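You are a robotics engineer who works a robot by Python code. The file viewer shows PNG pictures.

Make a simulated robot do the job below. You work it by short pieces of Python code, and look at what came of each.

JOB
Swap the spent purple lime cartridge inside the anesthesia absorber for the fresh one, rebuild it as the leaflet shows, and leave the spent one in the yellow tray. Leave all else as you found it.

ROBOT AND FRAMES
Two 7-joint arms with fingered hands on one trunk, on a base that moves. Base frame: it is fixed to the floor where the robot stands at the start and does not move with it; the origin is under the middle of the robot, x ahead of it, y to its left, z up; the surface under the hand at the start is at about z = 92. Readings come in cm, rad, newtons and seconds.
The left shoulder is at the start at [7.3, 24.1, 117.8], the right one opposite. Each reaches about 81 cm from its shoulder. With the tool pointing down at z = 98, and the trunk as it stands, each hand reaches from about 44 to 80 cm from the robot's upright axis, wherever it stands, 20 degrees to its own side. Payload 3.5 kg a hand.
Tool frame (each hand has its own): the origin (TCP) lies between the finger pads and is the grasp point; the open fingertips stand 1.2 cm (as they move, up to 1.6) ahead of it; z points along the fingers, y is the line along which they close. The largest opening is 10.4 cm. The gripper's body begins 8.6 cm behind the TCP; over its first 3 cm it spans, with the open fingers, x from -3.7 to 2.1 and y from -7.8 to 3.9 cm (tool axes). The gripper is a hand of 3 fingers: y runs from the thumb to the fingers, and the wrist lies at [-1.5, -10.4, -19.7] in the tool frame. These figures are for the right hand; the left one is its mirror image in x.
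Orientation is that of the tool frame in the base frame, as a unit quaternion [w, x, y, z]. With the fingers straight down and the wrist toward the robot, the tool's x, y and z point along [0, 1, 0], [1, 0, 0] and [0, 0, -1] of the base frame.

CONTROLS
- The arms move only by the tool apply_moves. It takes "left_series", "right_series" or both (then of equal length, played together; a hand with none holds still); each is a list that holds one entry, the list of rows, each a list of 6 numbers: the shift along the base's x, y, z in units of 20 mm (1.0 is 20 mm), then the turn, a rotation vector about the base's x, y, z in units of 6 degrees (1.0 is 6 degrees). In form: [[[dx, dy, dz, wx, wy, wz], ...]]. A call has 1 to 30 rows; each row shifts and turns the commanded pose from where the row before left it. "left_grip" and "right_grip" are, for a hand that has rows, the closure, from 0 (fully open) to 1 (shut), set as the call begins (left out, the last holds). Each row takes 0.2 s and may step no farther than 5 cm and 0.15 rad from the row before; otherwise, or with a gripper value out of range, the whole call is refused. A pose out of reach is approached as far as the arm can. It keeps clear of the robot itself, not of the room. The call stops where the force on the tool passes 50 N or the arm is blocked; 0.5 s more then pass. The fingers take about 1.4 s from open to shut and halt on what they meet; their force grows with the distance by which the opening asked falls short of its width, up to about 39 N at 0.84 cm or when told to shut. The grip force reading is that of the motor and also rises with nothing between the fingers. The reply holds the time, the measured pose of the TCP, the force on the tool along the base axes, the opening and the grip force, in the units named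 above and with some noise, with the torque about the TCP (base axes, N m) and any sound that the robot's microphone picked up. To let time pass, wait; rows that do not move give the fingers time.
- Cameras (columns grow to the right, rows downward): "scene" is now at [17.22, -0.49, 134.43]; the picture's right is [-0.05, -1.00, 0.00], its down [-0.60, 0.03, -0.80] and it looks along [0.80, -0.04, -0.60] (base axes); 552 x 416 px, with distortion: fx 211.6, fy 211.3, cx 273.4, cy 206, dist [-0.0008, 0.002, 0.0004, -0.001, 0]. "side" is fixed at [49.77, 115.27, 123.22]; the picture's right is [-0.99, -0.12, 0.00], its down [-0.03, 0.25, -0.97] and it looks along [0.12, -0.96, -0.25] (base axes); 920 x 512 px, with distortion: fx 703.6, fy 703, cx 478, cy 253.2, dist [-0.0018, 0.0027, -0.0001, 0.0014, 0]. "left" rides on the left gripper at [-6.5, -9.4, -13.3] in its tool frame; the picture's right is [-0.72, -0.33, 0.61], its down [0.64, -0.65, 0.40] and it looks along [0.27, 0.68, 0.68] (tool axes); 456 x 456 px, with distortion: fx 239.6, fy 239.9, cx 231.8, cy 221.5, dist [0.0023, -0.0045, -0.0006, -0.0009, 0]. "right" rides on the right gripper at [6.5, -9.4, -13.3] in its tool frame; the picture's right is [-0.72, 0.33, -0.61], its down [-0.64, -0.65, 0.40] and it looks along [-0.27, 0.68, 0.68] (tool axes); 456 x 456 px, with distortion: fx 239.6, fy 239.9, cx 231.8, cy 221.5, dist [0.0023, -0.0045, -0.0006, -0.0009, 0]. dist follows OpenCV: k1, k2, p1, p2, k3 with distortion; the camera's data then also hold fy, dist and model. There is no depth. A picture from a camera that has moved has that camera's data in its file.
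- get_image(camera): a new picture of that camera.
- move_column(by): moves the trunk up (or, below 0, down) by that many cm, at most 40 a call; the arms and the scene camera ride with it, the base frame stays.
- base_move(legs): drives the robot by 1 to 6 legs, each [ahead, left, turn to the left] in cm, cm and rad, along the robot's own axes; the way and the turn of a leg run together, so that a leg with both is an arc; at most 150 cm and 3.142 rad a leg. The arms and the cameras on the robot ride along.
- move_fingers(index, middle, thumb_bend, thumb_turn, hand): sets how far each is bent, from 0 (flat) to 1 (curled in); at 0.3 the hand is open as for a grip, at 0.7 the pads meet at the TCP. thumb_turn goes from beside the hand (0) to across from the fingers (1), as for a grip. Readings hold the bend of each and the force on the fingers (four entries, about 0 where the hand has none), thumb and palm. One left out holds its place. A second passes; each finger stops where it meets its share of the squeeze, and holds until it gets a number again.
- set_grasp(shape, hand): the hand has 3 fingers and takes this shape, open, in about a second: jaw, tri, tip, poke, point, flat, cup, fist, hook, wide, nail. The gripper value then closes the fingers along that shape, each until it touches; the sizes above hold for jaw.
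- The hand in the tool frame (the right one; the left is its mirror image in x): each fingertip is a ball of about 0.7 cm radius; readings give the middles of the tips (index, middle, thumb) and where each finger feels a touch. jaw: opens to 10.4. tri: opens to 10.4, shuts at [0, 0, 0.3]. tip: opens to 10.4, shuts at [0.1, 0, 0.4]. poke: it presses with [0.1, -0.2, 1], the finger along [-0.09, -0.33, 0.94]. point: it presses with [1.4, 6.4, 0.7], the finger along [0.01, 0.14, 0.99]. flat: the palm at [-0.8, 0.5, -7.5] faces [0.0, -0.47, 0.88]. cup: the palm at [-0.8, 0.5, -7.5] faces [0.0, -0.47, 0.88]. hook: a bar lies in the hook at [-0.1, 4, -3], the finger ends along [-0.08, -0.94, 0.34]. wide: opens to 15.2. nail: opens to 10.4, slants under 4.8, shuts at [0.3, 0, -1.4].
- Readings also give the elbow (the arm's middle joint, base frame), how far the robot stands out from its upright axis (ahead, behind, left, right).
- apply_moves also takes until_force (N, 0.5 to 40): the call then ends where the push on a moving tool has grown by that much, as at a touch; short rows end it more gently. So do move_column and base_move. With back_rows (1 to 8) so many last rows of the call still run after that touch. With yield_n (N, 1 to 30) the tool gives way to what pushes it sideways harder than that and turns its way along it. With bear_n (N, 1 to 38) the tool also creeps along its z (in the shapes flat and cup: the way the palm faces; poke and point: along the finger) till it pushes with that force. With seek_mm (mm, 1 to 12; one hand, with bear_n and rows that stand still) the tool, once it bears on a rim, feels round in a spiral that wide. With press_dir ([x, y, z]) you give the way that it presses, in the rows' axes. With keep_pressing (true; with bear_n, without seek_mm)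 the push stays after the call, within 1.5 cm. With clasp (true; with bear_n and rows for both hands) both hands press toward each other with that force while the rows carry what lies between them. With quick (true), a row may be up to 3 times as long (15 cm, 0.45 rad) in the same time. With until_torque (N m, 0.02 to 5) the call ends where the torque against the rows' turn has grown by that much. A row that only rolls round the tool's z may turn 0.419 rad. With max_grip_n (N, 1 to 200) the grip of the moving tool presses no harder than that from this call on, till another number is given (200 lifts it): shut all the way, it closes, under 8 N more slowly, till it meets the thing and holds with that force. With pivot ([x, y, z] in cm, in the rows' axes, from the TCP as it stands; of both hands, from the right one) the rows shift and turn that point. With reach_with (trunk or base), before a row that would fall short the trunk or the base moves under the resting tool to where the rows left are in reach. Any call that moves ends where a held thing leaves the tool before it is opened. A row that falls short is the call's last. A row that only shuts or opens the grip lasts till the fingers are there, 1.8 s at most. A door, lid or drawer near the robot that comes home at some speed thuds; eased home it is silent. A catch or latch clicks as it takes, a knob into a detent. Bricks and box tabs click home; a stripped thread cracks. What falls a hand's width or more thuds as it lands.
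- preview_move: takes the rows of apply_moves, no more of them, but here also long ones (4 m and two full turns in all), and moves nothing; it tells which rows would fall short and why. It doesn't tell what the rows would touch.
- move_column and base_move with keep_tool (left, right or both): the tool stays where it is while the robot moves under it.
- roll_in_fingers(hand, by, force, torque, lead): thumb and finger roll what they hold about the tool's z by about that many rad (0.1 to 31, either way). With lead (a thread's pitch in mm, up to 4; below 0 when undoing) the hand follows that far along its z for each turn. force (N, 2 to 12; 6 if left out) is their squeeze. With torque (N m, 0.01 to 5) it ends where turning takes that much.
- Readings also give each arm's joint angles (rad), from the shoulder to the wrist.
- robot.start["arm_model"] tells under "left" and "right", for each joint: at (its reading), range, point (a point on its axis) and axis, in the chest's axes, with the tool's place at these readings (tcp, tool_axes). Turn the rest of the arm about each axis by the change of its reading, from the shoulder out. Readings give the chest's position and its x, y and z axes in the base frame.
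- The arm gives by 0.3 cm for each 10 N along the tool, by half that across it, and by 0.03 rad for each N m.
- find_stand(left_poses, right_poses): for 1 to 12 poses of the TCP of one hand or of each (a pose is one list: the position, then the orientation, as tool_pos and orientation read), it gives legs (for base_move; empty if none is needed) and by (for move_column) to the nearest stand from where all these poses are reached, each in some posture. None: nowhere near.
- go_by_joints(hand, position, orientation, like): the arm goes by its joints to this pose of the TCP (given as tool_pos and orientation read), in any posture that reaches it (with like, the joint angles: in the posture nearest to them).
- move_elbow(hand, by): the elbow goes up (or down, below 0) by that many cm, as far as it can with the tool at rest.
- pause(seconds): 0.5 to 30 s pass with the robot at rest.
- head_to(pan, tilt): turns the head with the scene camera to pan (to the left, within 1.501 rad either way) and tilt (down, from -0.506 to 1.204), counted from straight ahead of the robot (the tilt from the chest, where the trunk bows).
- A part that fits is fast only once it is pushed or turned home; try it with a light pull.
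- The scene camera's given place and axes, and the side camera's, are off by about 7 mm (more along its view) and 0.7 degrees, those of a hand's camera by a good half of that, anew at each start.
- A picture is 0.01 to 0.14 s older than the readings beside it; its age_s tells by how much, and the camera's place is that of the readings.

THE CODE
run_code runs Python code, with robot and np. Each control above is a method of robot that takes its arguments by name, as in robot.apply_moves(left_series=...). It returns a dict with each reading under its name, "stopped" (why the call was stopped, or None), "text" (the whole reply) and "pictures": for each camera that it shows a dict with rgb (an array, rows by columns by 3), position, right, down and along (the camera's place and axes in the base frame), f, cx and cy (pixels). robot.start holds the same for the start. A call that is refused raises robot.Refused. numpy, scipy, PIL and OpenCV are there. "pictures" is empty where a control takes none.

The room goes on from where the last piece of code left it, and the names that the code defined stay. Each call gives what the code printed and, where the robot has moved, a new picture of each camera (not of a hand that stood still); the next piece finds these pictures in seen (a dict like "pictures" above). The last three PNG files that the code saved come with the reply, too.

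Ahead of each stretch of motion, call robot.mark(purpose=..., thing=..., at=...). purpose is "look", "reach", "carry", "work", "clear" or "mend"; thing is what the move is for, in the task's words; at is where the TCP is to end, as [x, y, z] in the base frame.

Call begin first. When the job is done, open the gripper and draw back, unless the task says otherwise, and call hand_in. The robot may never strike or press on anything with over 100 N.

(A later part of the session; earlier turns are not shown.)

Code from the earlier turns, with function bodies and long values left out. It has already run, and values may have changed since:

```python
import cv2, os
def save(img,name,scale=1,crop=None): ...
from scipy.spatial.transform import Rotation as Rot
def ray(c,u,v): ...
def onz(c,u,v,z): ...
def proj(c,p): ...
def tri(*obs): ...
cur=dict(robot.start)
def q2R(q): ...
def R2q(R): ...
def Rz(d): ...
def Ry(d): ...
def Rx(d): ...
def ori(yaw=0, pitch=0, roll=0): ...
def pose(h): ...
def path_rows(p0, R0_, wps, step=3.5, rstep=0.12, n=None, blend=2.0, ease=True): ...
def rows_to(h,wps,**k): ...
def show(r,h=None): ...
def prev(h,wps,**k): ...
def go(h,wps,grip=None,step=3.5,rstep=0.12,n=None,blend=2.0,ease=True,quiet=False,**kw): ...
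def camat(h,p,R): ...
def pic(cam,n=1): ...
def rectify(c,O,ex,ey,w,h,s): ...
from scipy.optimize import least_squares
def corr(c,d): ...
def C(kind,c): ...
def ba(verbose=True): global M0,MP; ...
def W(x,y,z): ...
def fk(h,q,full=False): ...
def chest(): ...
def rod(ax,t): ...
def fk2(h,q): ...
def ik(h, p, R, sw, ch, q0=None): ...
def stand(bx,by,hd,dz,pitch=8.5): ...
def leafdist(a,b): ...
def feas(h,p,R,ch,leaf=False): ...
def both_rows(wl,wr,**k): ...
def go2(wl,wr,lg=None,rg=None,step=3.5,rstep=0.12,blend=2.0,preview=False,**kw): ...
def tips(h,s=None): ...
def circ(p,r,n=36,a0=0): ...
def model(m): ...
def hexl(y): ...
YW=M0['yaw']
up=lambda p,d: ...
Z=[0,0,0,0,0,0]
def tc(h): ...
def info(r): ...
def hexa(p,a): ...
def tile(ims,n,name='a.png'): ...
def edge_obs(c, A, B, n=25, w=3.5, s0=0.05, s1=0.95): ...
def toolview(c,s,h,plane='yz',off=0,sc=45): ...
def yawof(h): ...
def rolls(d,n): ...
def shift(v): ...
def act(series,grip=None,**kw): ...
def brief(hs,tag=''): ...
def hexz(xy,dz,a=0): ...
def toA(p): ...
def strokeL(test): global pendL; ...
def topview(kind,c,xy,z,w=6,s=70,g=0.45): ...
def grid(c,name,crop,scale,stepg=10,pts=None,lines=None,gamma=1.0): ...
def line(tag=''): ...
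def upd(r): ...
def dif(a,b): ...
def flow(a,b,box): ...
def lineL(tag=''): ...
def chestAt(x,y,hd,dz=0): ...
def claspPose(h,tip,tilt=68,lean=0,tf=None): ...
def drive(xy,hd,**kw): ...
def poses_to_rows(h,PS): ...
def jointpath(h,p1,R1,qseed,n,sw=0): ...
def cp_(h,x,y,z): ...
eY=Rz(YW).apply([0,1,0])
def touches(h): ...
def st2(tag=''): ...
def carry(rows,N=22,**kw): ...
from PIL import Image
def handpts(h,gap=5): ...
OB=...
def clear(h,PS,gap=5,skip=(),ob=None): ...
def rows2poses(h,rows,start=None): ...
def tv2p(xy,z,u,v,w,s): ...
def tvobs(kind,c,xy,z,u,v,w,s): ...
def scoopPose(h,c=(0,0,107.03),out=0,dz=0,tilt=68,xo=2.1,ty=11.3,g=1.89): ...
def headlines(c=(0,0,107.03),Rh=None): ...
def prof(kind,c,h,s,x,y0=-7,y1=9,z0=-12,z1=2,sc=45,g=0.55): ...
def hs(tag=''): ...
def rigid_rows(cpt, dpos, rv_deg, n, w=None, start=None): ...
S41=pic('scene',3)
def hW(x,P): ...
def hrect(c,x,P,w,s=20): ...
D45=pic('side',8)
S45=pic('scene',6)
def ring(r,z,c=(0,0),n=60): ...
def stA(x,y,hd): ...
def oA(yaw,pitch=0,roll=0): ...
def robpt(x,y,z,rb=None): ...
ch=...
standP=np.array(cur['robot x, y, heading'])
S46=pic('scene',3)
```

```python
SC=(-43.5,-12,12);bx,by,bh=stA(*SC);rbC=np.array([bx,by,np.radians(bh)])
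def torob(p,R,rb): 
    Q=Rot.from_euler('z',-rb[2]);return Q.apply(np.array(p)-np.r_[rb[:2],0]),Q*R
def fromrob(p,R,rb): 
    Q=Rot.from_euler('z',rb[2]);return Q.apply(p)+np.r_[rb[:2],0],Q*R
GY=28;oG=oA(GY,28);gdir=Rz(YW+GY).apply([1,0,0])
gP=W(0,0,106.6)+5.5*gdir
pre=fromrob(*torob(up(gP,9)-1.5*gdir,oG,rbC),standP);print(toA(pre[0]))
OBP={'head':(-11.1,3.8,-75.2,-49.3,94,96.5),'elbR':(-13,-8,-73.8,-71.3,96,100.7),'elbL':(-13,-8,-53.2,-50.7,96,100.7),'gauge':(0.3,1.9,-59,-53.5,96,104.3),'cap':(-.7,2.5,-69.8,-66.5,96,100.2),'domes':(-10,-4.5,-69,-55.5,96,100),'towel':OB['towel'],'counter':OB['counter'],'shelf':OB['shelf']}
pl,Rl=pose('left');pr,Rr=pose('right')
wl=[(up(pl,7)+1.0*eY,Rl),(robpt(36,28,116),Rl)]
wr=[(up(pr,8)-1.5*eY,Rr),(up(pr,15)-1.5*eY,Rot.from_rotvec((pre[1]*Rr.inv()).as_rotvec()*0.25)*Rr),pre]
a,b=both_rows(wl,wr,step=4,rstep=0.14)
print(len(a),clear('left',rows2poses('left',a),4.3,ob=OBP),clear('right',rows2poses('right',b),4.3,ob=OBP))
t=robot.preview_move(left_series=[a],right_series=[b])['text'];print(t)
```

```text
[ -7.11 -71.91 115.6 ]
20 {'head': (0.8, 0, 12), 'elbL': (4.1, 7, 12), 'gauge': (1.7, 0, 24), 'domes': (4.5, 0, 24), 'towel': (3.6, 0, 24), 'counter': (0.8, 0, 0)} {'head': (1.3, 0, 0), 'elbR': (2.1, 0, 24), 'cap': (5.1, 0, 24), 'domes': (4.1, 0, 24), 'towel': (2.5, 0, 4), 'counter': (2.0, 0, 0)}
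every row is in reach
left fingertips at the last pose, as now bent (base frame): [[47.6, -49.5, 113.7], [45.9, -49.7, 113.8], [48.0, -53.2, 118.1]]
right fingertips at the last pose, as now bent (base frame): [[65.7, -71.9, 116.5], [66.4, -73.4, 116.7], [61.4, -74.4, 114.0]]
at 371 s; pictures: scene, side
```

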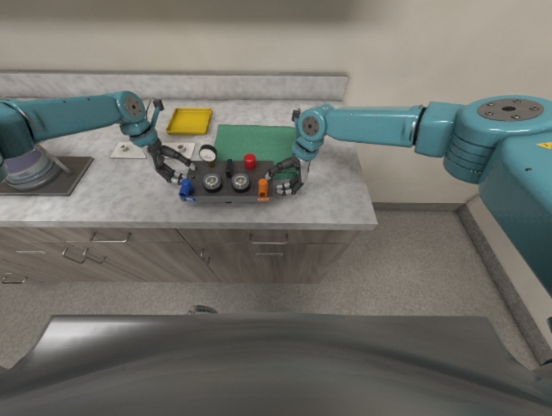

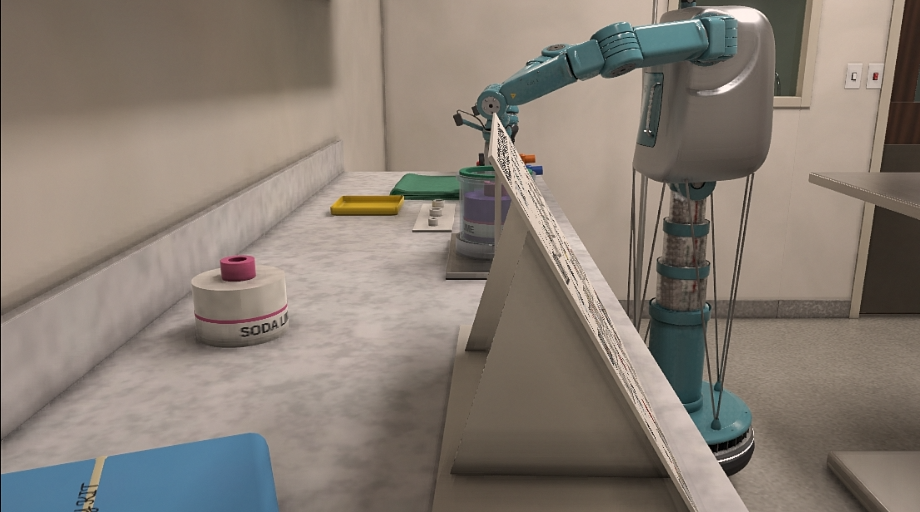

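```python
robot.mark(purpose='reach',thing='green top gasket',at=gP.tolist())
r=go2(wl,wr,step=4,rstep=0.14)
if cur['stopped'] is None:
    drive([bx,by],bh)
    standC=np.array(cur['robot x, y, heading'])
    R47=pic('right',4);S47=pic('scene',4);D47=pic('side',4);L47=pic('left',2);cur47=dict(cur);print(toA(pose('right')[0]),toA(tips('right')))
    grid(C('right',R47),'a.png',(0,0,456,456),2,0,gamma=0.8)
```

```text
left pos [47.53, -51.12, 116.06] z [ 0.03 -0.76 -0.65] y [-0.17  0.64 -0.75] F [-0.5, -0.3, 0.4] M [-0.02, 0.02, -0.02] gap 4.36 gf 0.1 ff [0.0, 0.0, 0.0, 0.0, 0.0, 0.0] q [ 2.21  1.29 -1.99  2.06  2.   -1.56  2.33] elbow [22.46, -29.67, 135.27]
right pos [63.62, -73.44, 115.53] z [ 0.43  0.19 -0.88] y [0.81 0.35 0.47] F [-0.2, 0.1, -0.2] M [-0.01, 0.0, 0.03] gap 4.29 gf 0.1 ff [0.0, 0.0, 0.0, 0.0, 0.0, 0.1] q [ 2.04  0.22 -2.02  2.09  0.55 -1.28  1.99] elbow [51.97, -106.86, 140.28]
t 375.3 stopped None []
base [19.66, -18.07, 0.347] None [53.2, 24.0, 59.2, 35.2]
[  3.2    2.18 115.63] [[  5.23   3.92 116.63]
 [  6.06   2.42 116.64]
 [  1.02   1.02 114.01]]
at 379 s; pictures: scene, right, left, side, a.png
```

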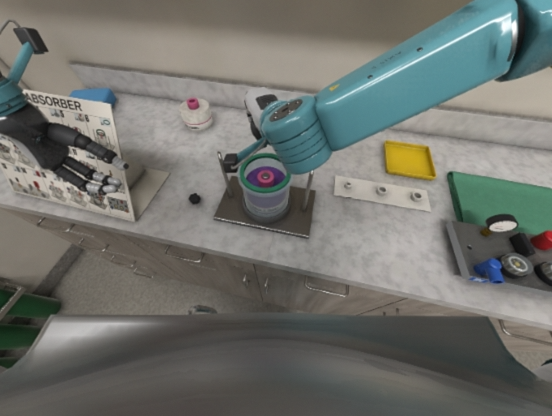

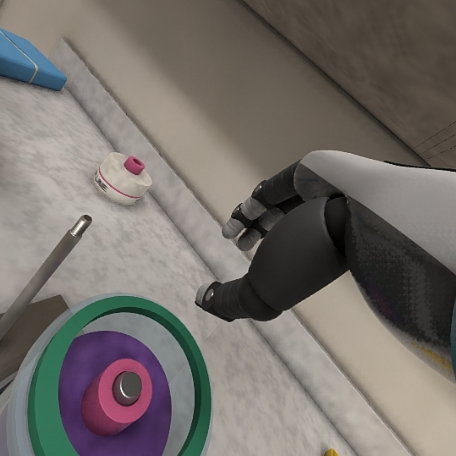

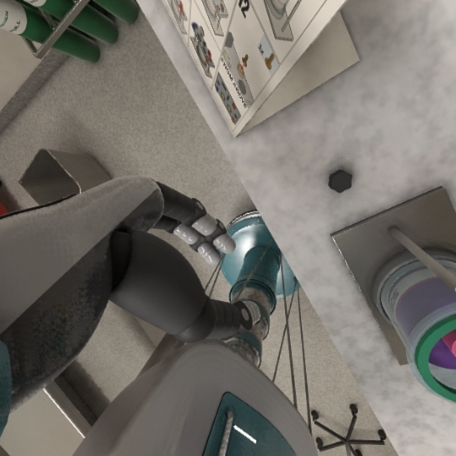

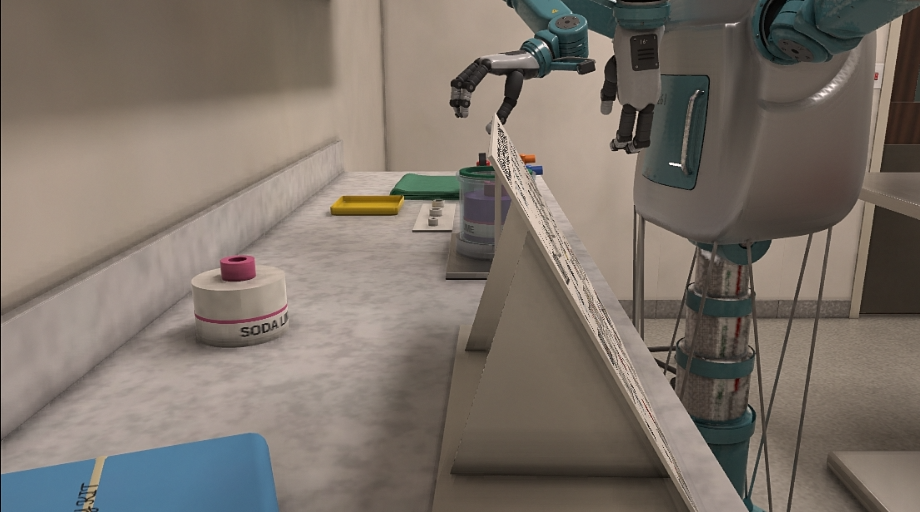

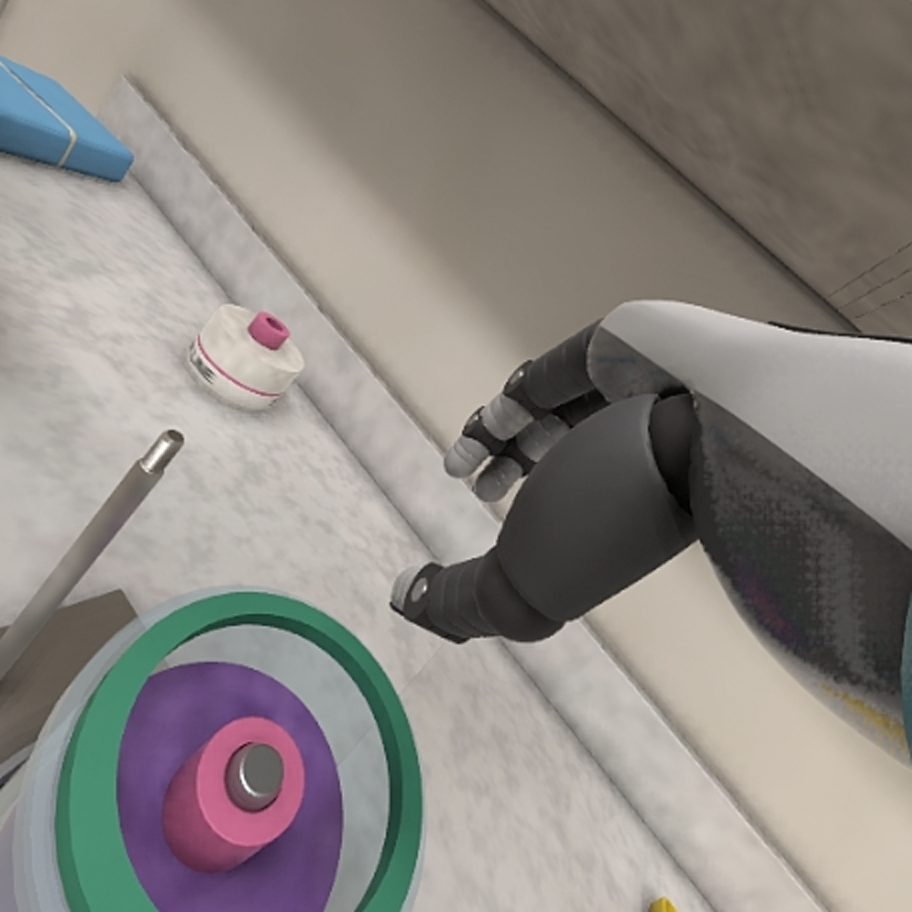

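```python
cR_=C('right',R47);cS=C('scene',S47);cD=C('side',D47);cL=C('left',L47)
rings=[ring(6.0,107.03),ring(4.95,107.03),ring(4.95,106.25),ring(6.5,106.6),ring(1.95,105.0),ring(5.3,102.8)]
a=grid(cR_,'t.png',(0,280,230,456),5,10,gamma=0.8);Image.fromarray(a).save('a.png')
a=grid(cR_,'t.png',(0,280,230,456),3,0,lines=rings,gamma=0.8)
b=grid(cS,'t.png',(225,140,313,228),6,0,lines=rings,gamma=0.8)
Image.fromarray(np.hstack([a,b])).save('b.png');os.remove('t.png')
grid(cD,'c.png',(448,155,548,215),12,0,lines=rings,gamma=0.7);
```

```text
at 379 s; pictures: a.png, b.png, c.png
```

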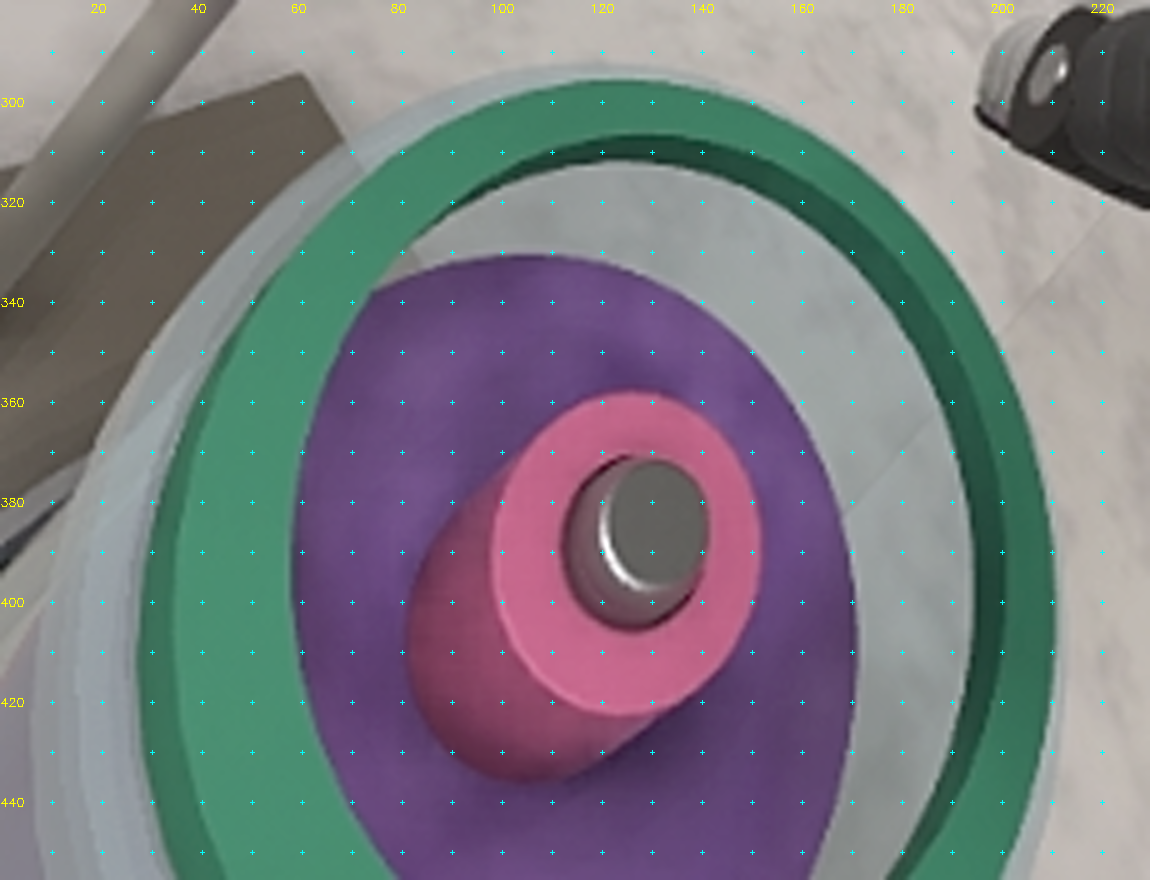

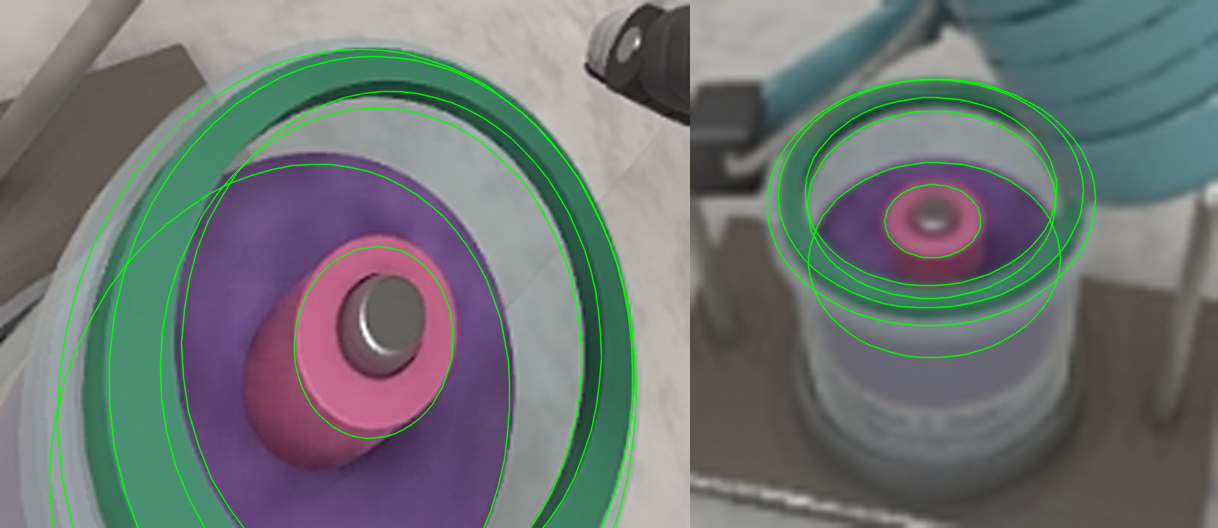

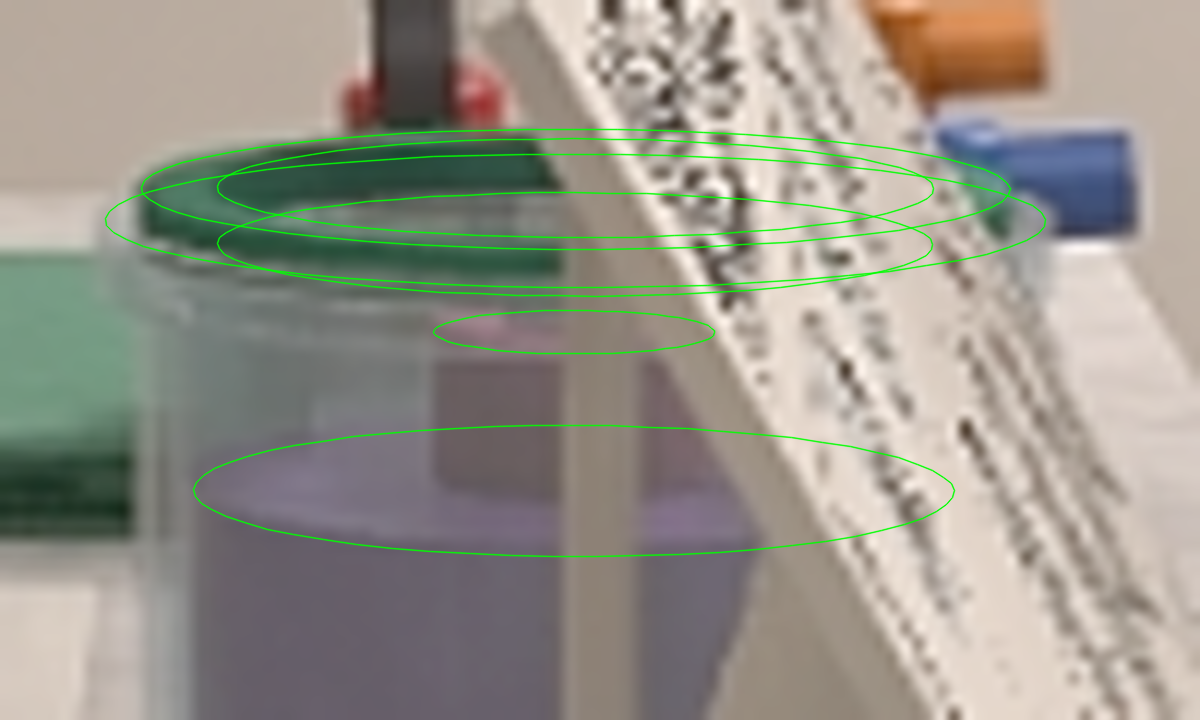

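```python
def cfit(c,uv,z):
    P=np.array([toA(onz(c,u,v,z))[:2] for u,v in uv]);s=least_squares(lambda x:np.linalg.norm(P-x[:2],axis=1)-x[2],[*P.mean(0),3]);return s.x.round(2),np.abs(s.fun).max().round(2)
E={'gout':[(124,295.3),(160,304.3),(190,330.5),(206,370),(210.8,403),(208,440),(34.6,402),(37,435),(41,372)],
'gin':[(126,306.5),(160,316.5),(185,342),(197,373),(200.6,402),(197.5,435),(58,395),(62,363),(73,339),(90,320.5),(63,430),(73,453)],
'ginb':[(126,311.7),(160,321.5),(183,350),(192,378),(194.6,402),(190,432),(100,315.5)],
'goutb':[(27.2,410),(30,380),(31,445),(38,358),(50,338)],
'collar':[(126,357.8),(152,390),(123,422.7),(98,390),(105,369),(145,368),(143,413),(104,413)],
'hole':[(112,388),(126,406),(125,370.3),(139,398),(116,376)],
'stem':[(130,371.3),(141.3,385),(130,396.6),(120.8,385)],
'cart':[(105,330.4),(140,340),(163,368),(171,405),(167,440),(75,337.5)]}
for k,zs in[('gout',(107.03,106.9)),('gin',(107.03,106.9)),('ginb',(106.4,106.3,106.2)),('goutb',(106.6,106.5,106.4)),('collar',(105.1,104.95)),('hole',(105.0,)),('stem',(105.4,105.6,105.8)),('cart',(102.8,103.0))]:
    print(k,[(z,*cfit(cR_,E[k],z)) for z in zs])
print('rodL top',toA(onz(cR_,87,219.3,110.6)),toA(onz(cR_,87,219.3,110.8)))
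grid(cR_,'a.png',(50,200,110,260),12,10,gamma=0.8,lines=[np.array([W(0,10.7,93.2),W(0,10.7,110.8)])]);
grid(cR_,'b.png',(85,140,165,215),10,10,gamma=0.8,lines=[ring(1.95,101.3,(31.9,35.3)),ring(5.3,99.1,(31.9,35.3)),ring(5.3,92.3,(31.9,35.3))]);
```

```text
gout [(107.03, array([0.15, 0.11, 6.13]), np.float64(0.17)), (106.9, array([0.26, 0.1 , 6.18]), np.float64(0.17))]
gin [(107.03, array([-0.01,  0.04,  5.11]), np.float64(0.23)), (106.9, array([0.1 , 0.04, 5.15]), np.float64(0.23))]
ginb [(106.4, array([-0.04,  0.17,  5.13]), np.float64(0.14)), (106.3, array([0.04, 0.17, 5.16]), np.float64(0.14)), (106.2, array([0.11, 0.16, 5.19]), np.float64(0.14))]
goutb [(106.6, array([-0.13,  0.21,  6.  ]), np.float64(0.02)), (106.5, array([-0.05,  0.2 ,  6.04]), np.float64(0.02)), (106.4, array([0.03, 0.2 , 6.07]), np.float64(0.02))]
collar [(105.1, array([0.1 , 0.14, 2.01]), np.float64(0.03)), (104.95, array([0.21, 0.13, 2.03]), np.float64(0.03))]
hole [(105.0, array([0.23, 0.12, 1.13]), np.float64(0.0))]
stem [(105.4, array([0.3 , 0.14, 0.8 ]), np.float64(0.01)), (105.6, array([0.15, 0.15, 0.79]), np.float64(0.01)), (105.8, array([-0.  ,  0.16,  0.78]), np.float64(0.01))]
cart [(102.8, array([0.3 , 0.15, 5.39]), np.float64(0.04)), (103.0, array([0.17, 0.16, 5.34]), np.float64(0.04))]
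rodL top [  0.15  10.98 110.6 ] [ -0.06  10.81 110.8 ]
at 379 s; pictures: a.png, b.png
```

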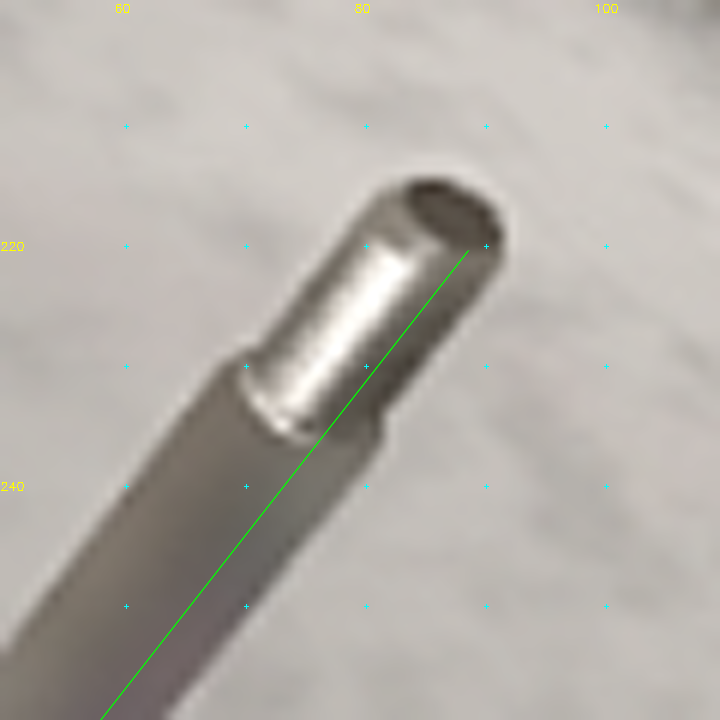

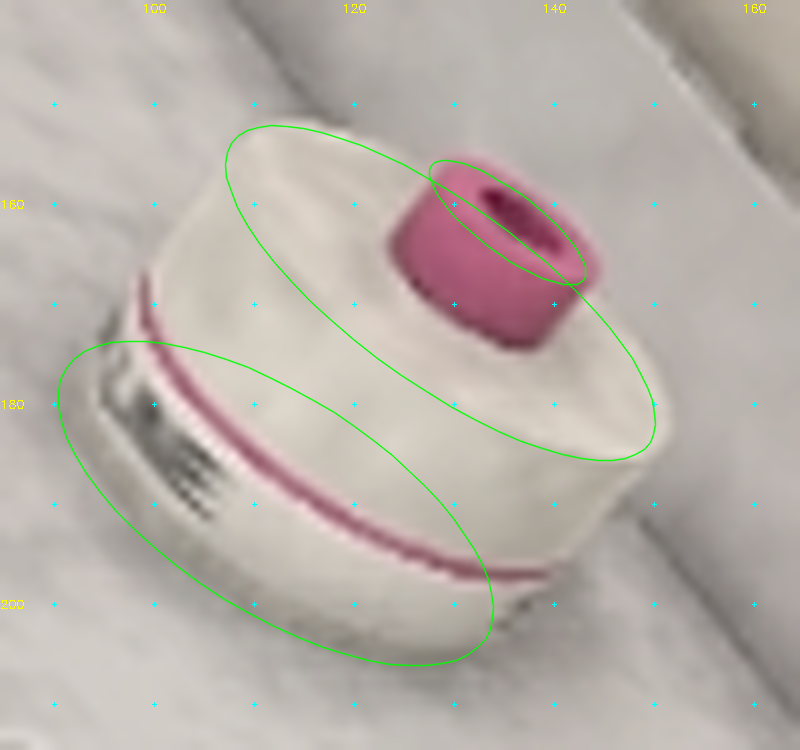

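```python
AX=np.array([0.08,0.15])
oG=oA(GY,8);gx=Rz(YW+GY).apply([0,1,0])
gP=W(*AX,107.33)+5.53*gdir+0.2*gx
wp=[(up(gP,3.5),oG),(up(gP,1.2),oG)]
print(robot.preview_move(right_series=[rows_to('right',wp,step=2.5,rstep=0.1)])['text'])
go('right',wp,grip=0.72,step=2.5,rstep=0.1,max_grip_n=10)
R48=pic('right',4);D48=pic('side',4);cur48=dict(cur)
rings=[ring(6.08,107.05,AX),ring(5.08,107.05,AX),ring(6.55,106.5,AX),ring(2.0,105.1,AX)]
grid(C('right',R48),'a.png',(60,180,340,420),4,0,lines=rings,pts=tips('right'),gamma=0.8)
grid(C('side',D48),'c.png',(438,135,528,205),12,0,lines=rings,pts=tips('right'),gamma=0.7);
def rz(P):
    q=toA(P)-np.r_[AX,0];q=np.atleast_2d(q);return np.c_[np.hypot(q[:,0],q[:,1]),q[:,2]].round(2).tolist()
print(rz(tips('right')))
```

```text
every row is in reach
right fingertips at the last pose, as now bent (base frame): [[67.6, 4.6, 108.5], [68.6, 3.2, 108.6], [63.4, 0.9, 107.8]]
right pos [65.77, 2.56, 108.52] z [ 0.12  0.08 -0.99] y [0.81 0.57 0.14] F [-0.7, -0.2, 0.0] M [-0.03, 0.0, -0.03] gap 3.06 gf 0.0 ff [0.1, 0.0, 0.0, 0.1, 0.2, 0.0] q [ 1.95  0.16 -2.04  1.78  0.92 -1.02  1.68] elbow [60.08, -31.48, 138.09]
t 381.2 stopped None []
[[7.85, 108.39], [7.86, 108.44], [3.5, 107.89]]
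at 381 s; pictures: scene, right, side, a.png, c.png
```

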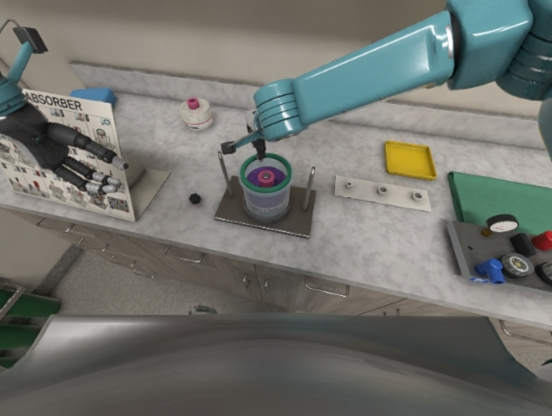

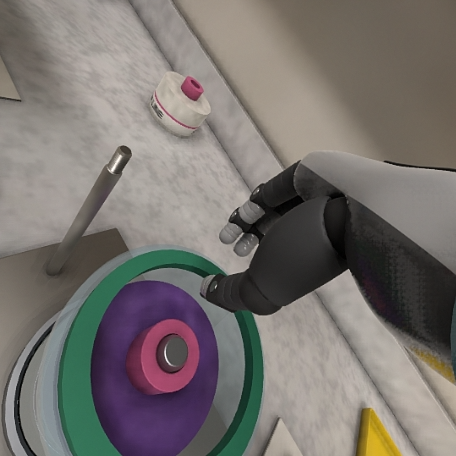

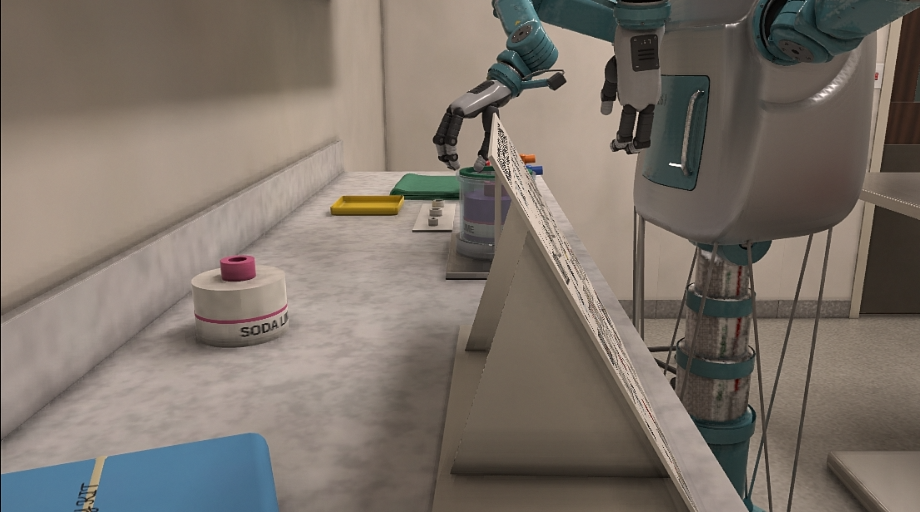

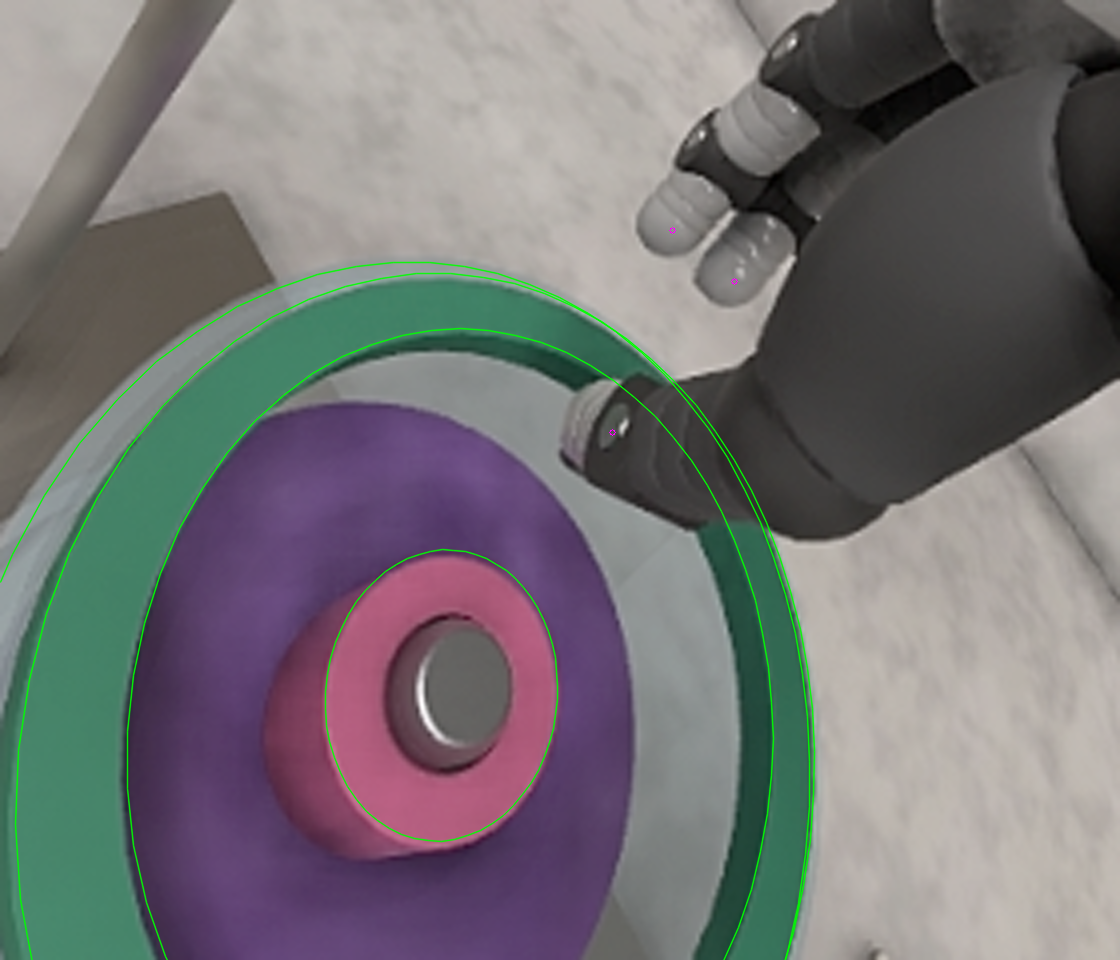

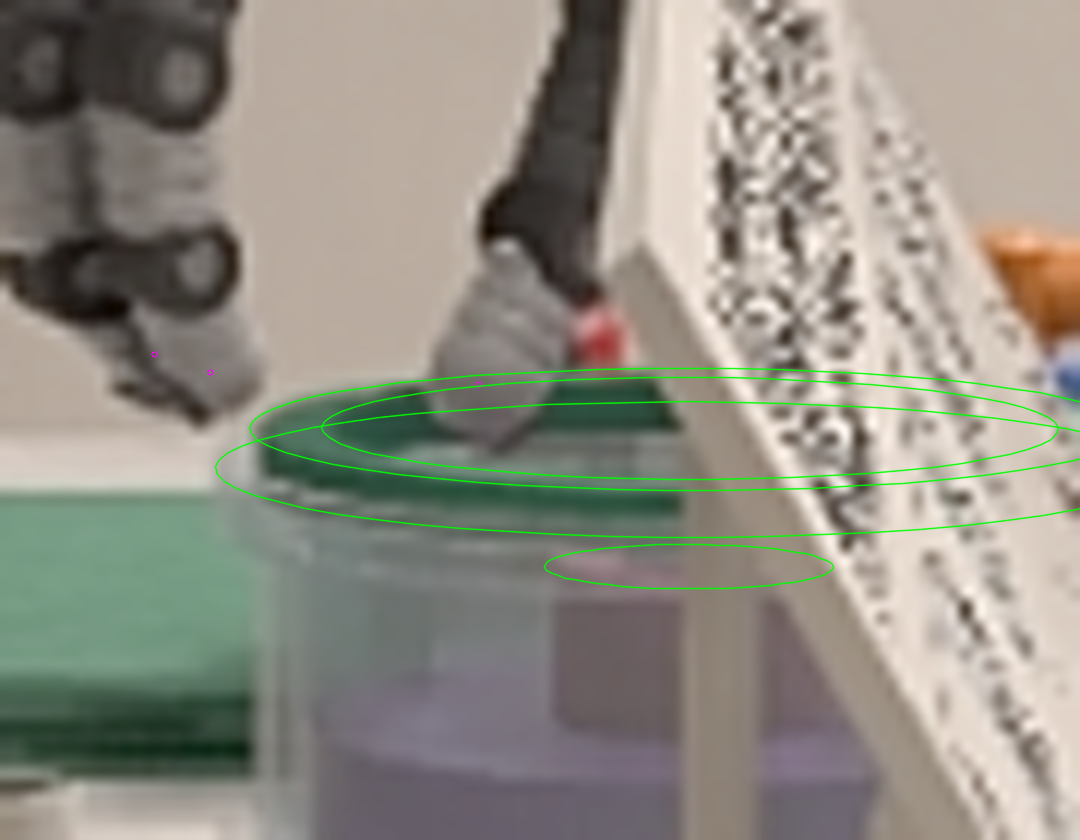

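```python
def h1(tag='',h='right'):
    p,R=pose(h);F=np.array(cur.get(h+'_mean force') or cur[h+'_force']);t=cur.get(h+'_touch') or [None]*3
    print(tag,h[0],'t',cur['clock'],'tcp',toA(p),'F',Rz(-YW).apply(F),'M',Rz(-YW).apply(cur[h+'_moment']),'gap',cur[h+'_finger_gap'],'gf',cur[h+'_grip_force'],'ff',cur[h+'_finger forces'],'\n    tips',rz(tips(h)),'touch',[None if x is None else rz(p+R.apply(x))[0] for x in t],'tool',cur[h+'_fingertips'],t,cur['stopped'] or '')
go('right',[(gP-0.1*gdir+[0,0,-0.05],oG)],step=0.7,quiet=True);h1('down')
act({'right':[Z]},0.98,max_grip_n=10);h1('shut')
R49=pic('right',3);D49=pic('side',4);cur49=dict(cur)
grid(C('side',D49),'c.png',(438,135,528,205),12,0,pts=tips('right'),gamma=0.7);
```

```text
down r t 382.3 tcp [  4.79   2.89 107.25] F [-0.52 -0.13  0.3 ] M [-0.03  0.03 -0.01] gap 3.06 gf 0.0 ff [0.0, 0.0, 0.0, 0.0, 0.0, 0.0] 
    tips [[7.69, 107.13], [7.72, 107.17], [3.34, 106.62]] touch [None, None, None] tool [[0.59, 2.17, 0.43], [-1.09, 2.19, 0.39], [0.03, -2.18, 0.33]] [None, None, None] 
shut r t 383.8 tcp [  4.78   2.83 107.48] F [0.64 0.3  0.9 ] M [0.05 0.02 0.02] gap 1.08 gf 5.2 ff [4.0, 1.6, 0.1, 0.0, 2.1, 0.1] 
    tips [[6.49, 107.22], [6.85, 107.18], [4.5, 107.15]] touch [[6.37, 106.82], [6.57, 106.61], [5.08, 107.1]] tool [[0.58, 0.99, 0.41], [-1.13, 1.31, 0.49], [-0.02, -0.95, 0.19]] [[0.53, 0.82, 0.79], [-1.1, 0.95, 1.01], [-0.02, -0.38, 0.33]]
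at 384 s; pictures: scene, right, side, c.png
```

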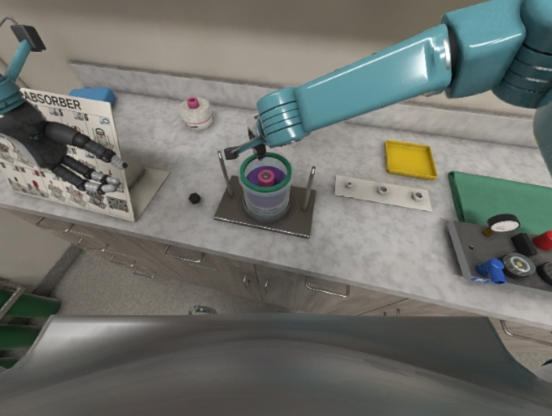

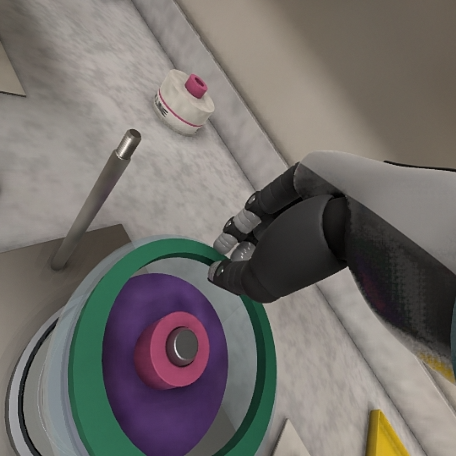

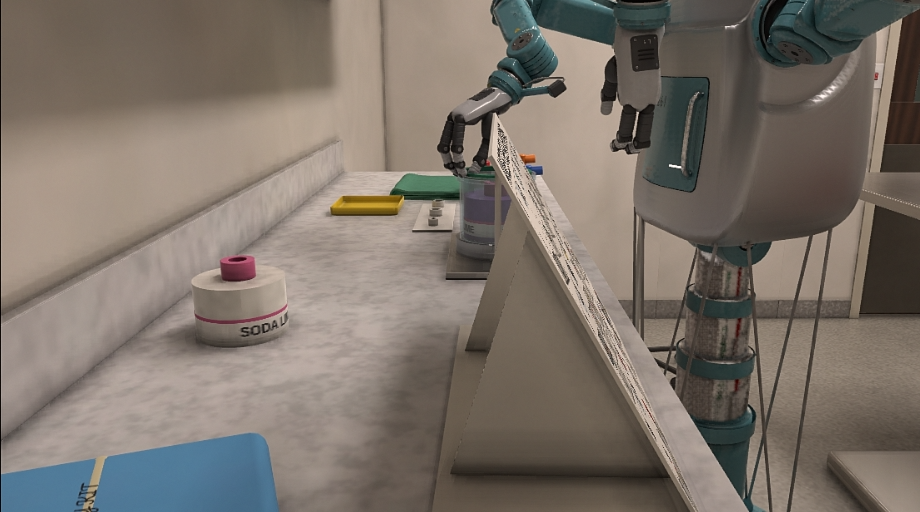

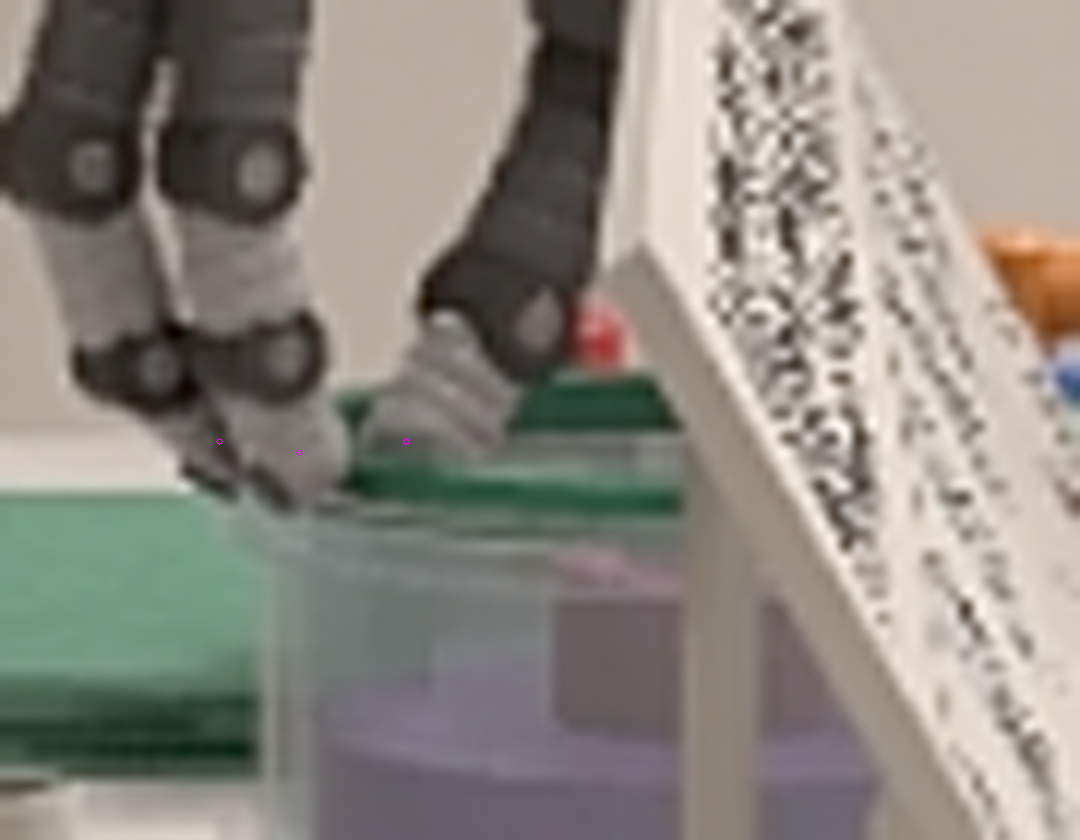

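```python
layP=W(0.0,-22.5,93.3)
robot.mark(purpose='carry',thing='green top gasket',at=layP.tolist())
act({'right':[Z,Z,Z]});h1('settle')
if cur['right_grip_force']>4:
    act({'right':[shift([0,0,0.3])]*2+[shift([0,0,0.5])]*2});h1('lift')
R50=pic('right',3);D50=pic('side',4);cur50=dict(cur)
grid(C('side',D50),'c.png',(438,135,548,205),10,0,pts=tips('right'),gamma=0.7);
```

```text
settle r t 384.8 tcp [  4.72   2.82 107.44] F [1.26 0.61 3.46] M [ 0.04 -0.06  0.01] gap 0.71 gf 9.4 ff [7.5, 3.6, 0.0, 0.0, 6.5, 0.0] 
    tips [[6.34, 107.23], [6.69, 107.24], [4.49, 107.15]] touch [[6.06, 106.97], [6.48, 106.62], [5.03, 107.01]] tool [[0.67, 0.9, 0.35], [-1.16, 1.22, 0.37], [-0.02, -0.89, 0.16]] [[0.43, 0.61, 0.57], [-1.03, 0.94, 0.96], [0.0, -0.38, 0.38]] 
lift r t 385.9 tcp [  4.64   2.68 108.94] F [ 0.33 -0.55  0.1 ] M [-0.02 -0.01  0.03] gap 0.76 gf 10.2 ff [5.7, 2.0, 0.0, 0.1, 7.5, 0.0] 
    tips [[6.1, 108.81], [6.27, 108.77], [4.3, 108.61]] touch [[5.7, 108.44], [5.8, 108.57], [4.78, 108.41]] tool [[0.63, 0.82, 0.25], [-1.11, 0.93, 0.3], [0.04, -0.96, 0.19]] [[0.47, 0.38, 0.56], [-1.06, 0.44, 0.43], [-0.01, -0.51, 0.46]]
at 386 s; pictures: scene, right, side, c.png
```

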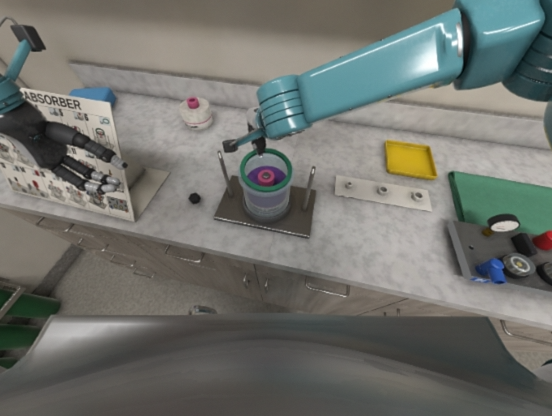

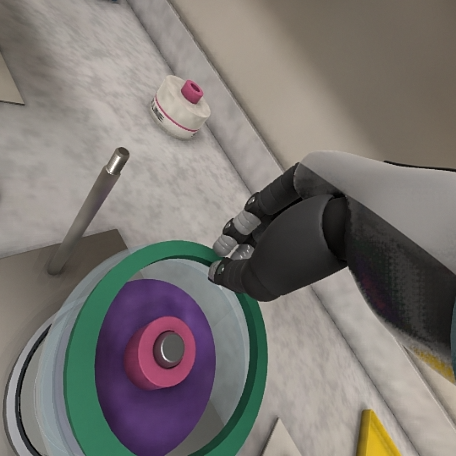

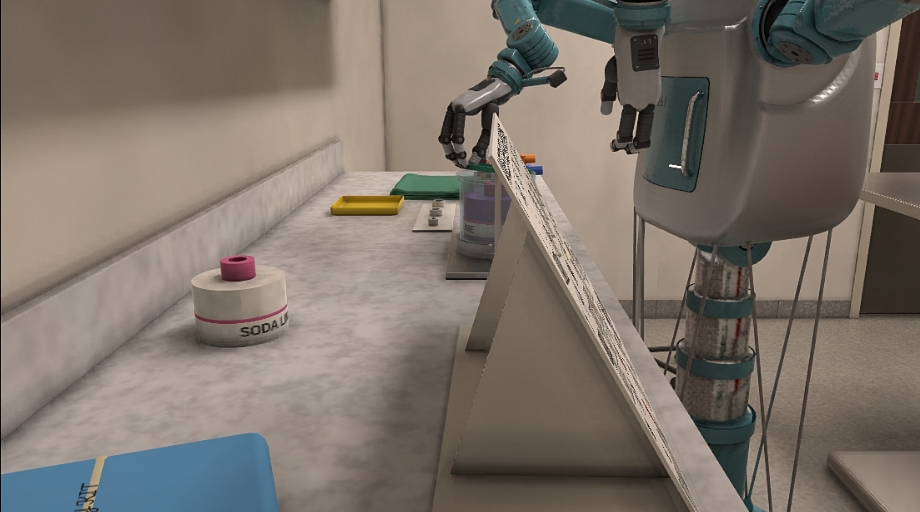

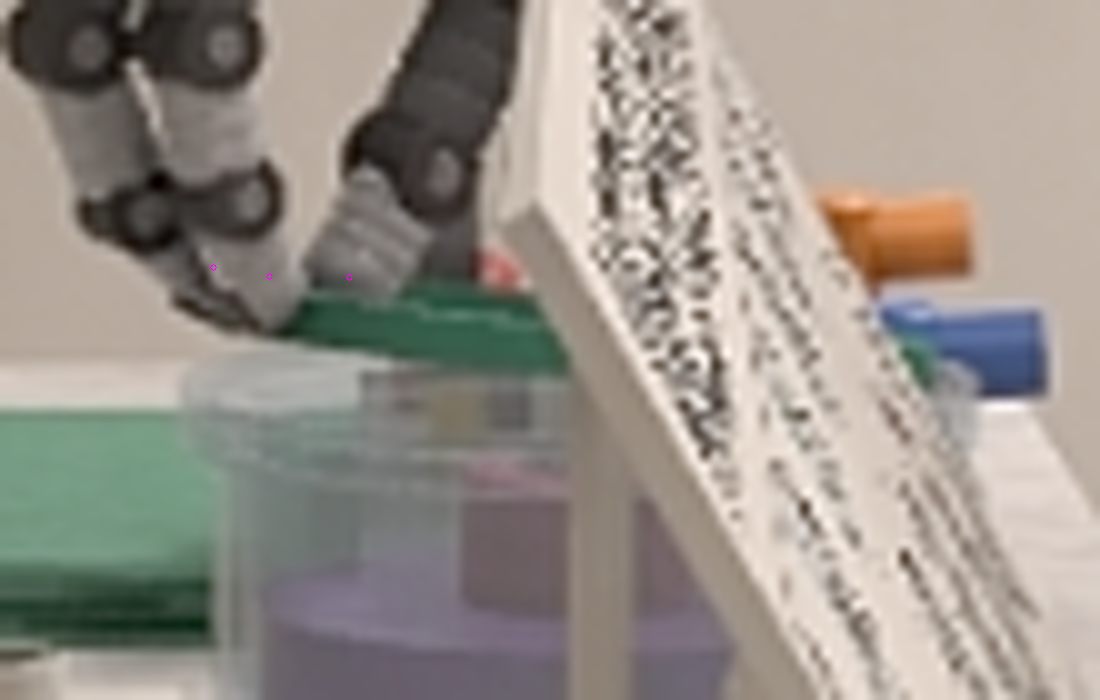

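```python
act({'right':[shift([0,0,0.6])]*4});h1('lift')
R51=pic('right',2);D51=pic('side',3);cur51=dict(cur)
grid(C('side',D51),'c.png',(438,120,548,200),10,0,pts=tips('right'),gamma=0.7);
```

```text
lift r t 387.4 tcp [  4.91   2.76 111.03] F [-0.22 -0.17  0.2 ] M [0.01 0.02 0.01] gap 0.32 gf 9.7 ff [0.1, 0.0, 0.0, 0.1, 0.1, 0.0] 
    tips [[6.02, 110.74], [6.32, 110.84], [5.05, 110.83]] touch [None, None, None] tool [[0.58, 0.45, 0.36], [-1.08, 0.7, 0.29], [-0.03, -0.47, 0.13]] [None, None, None] stopped in row 4 (right hand): the held thing left the tool; the commanded pose is now the measured one
at 387 s; pictures: scene, right, side, c.png
```

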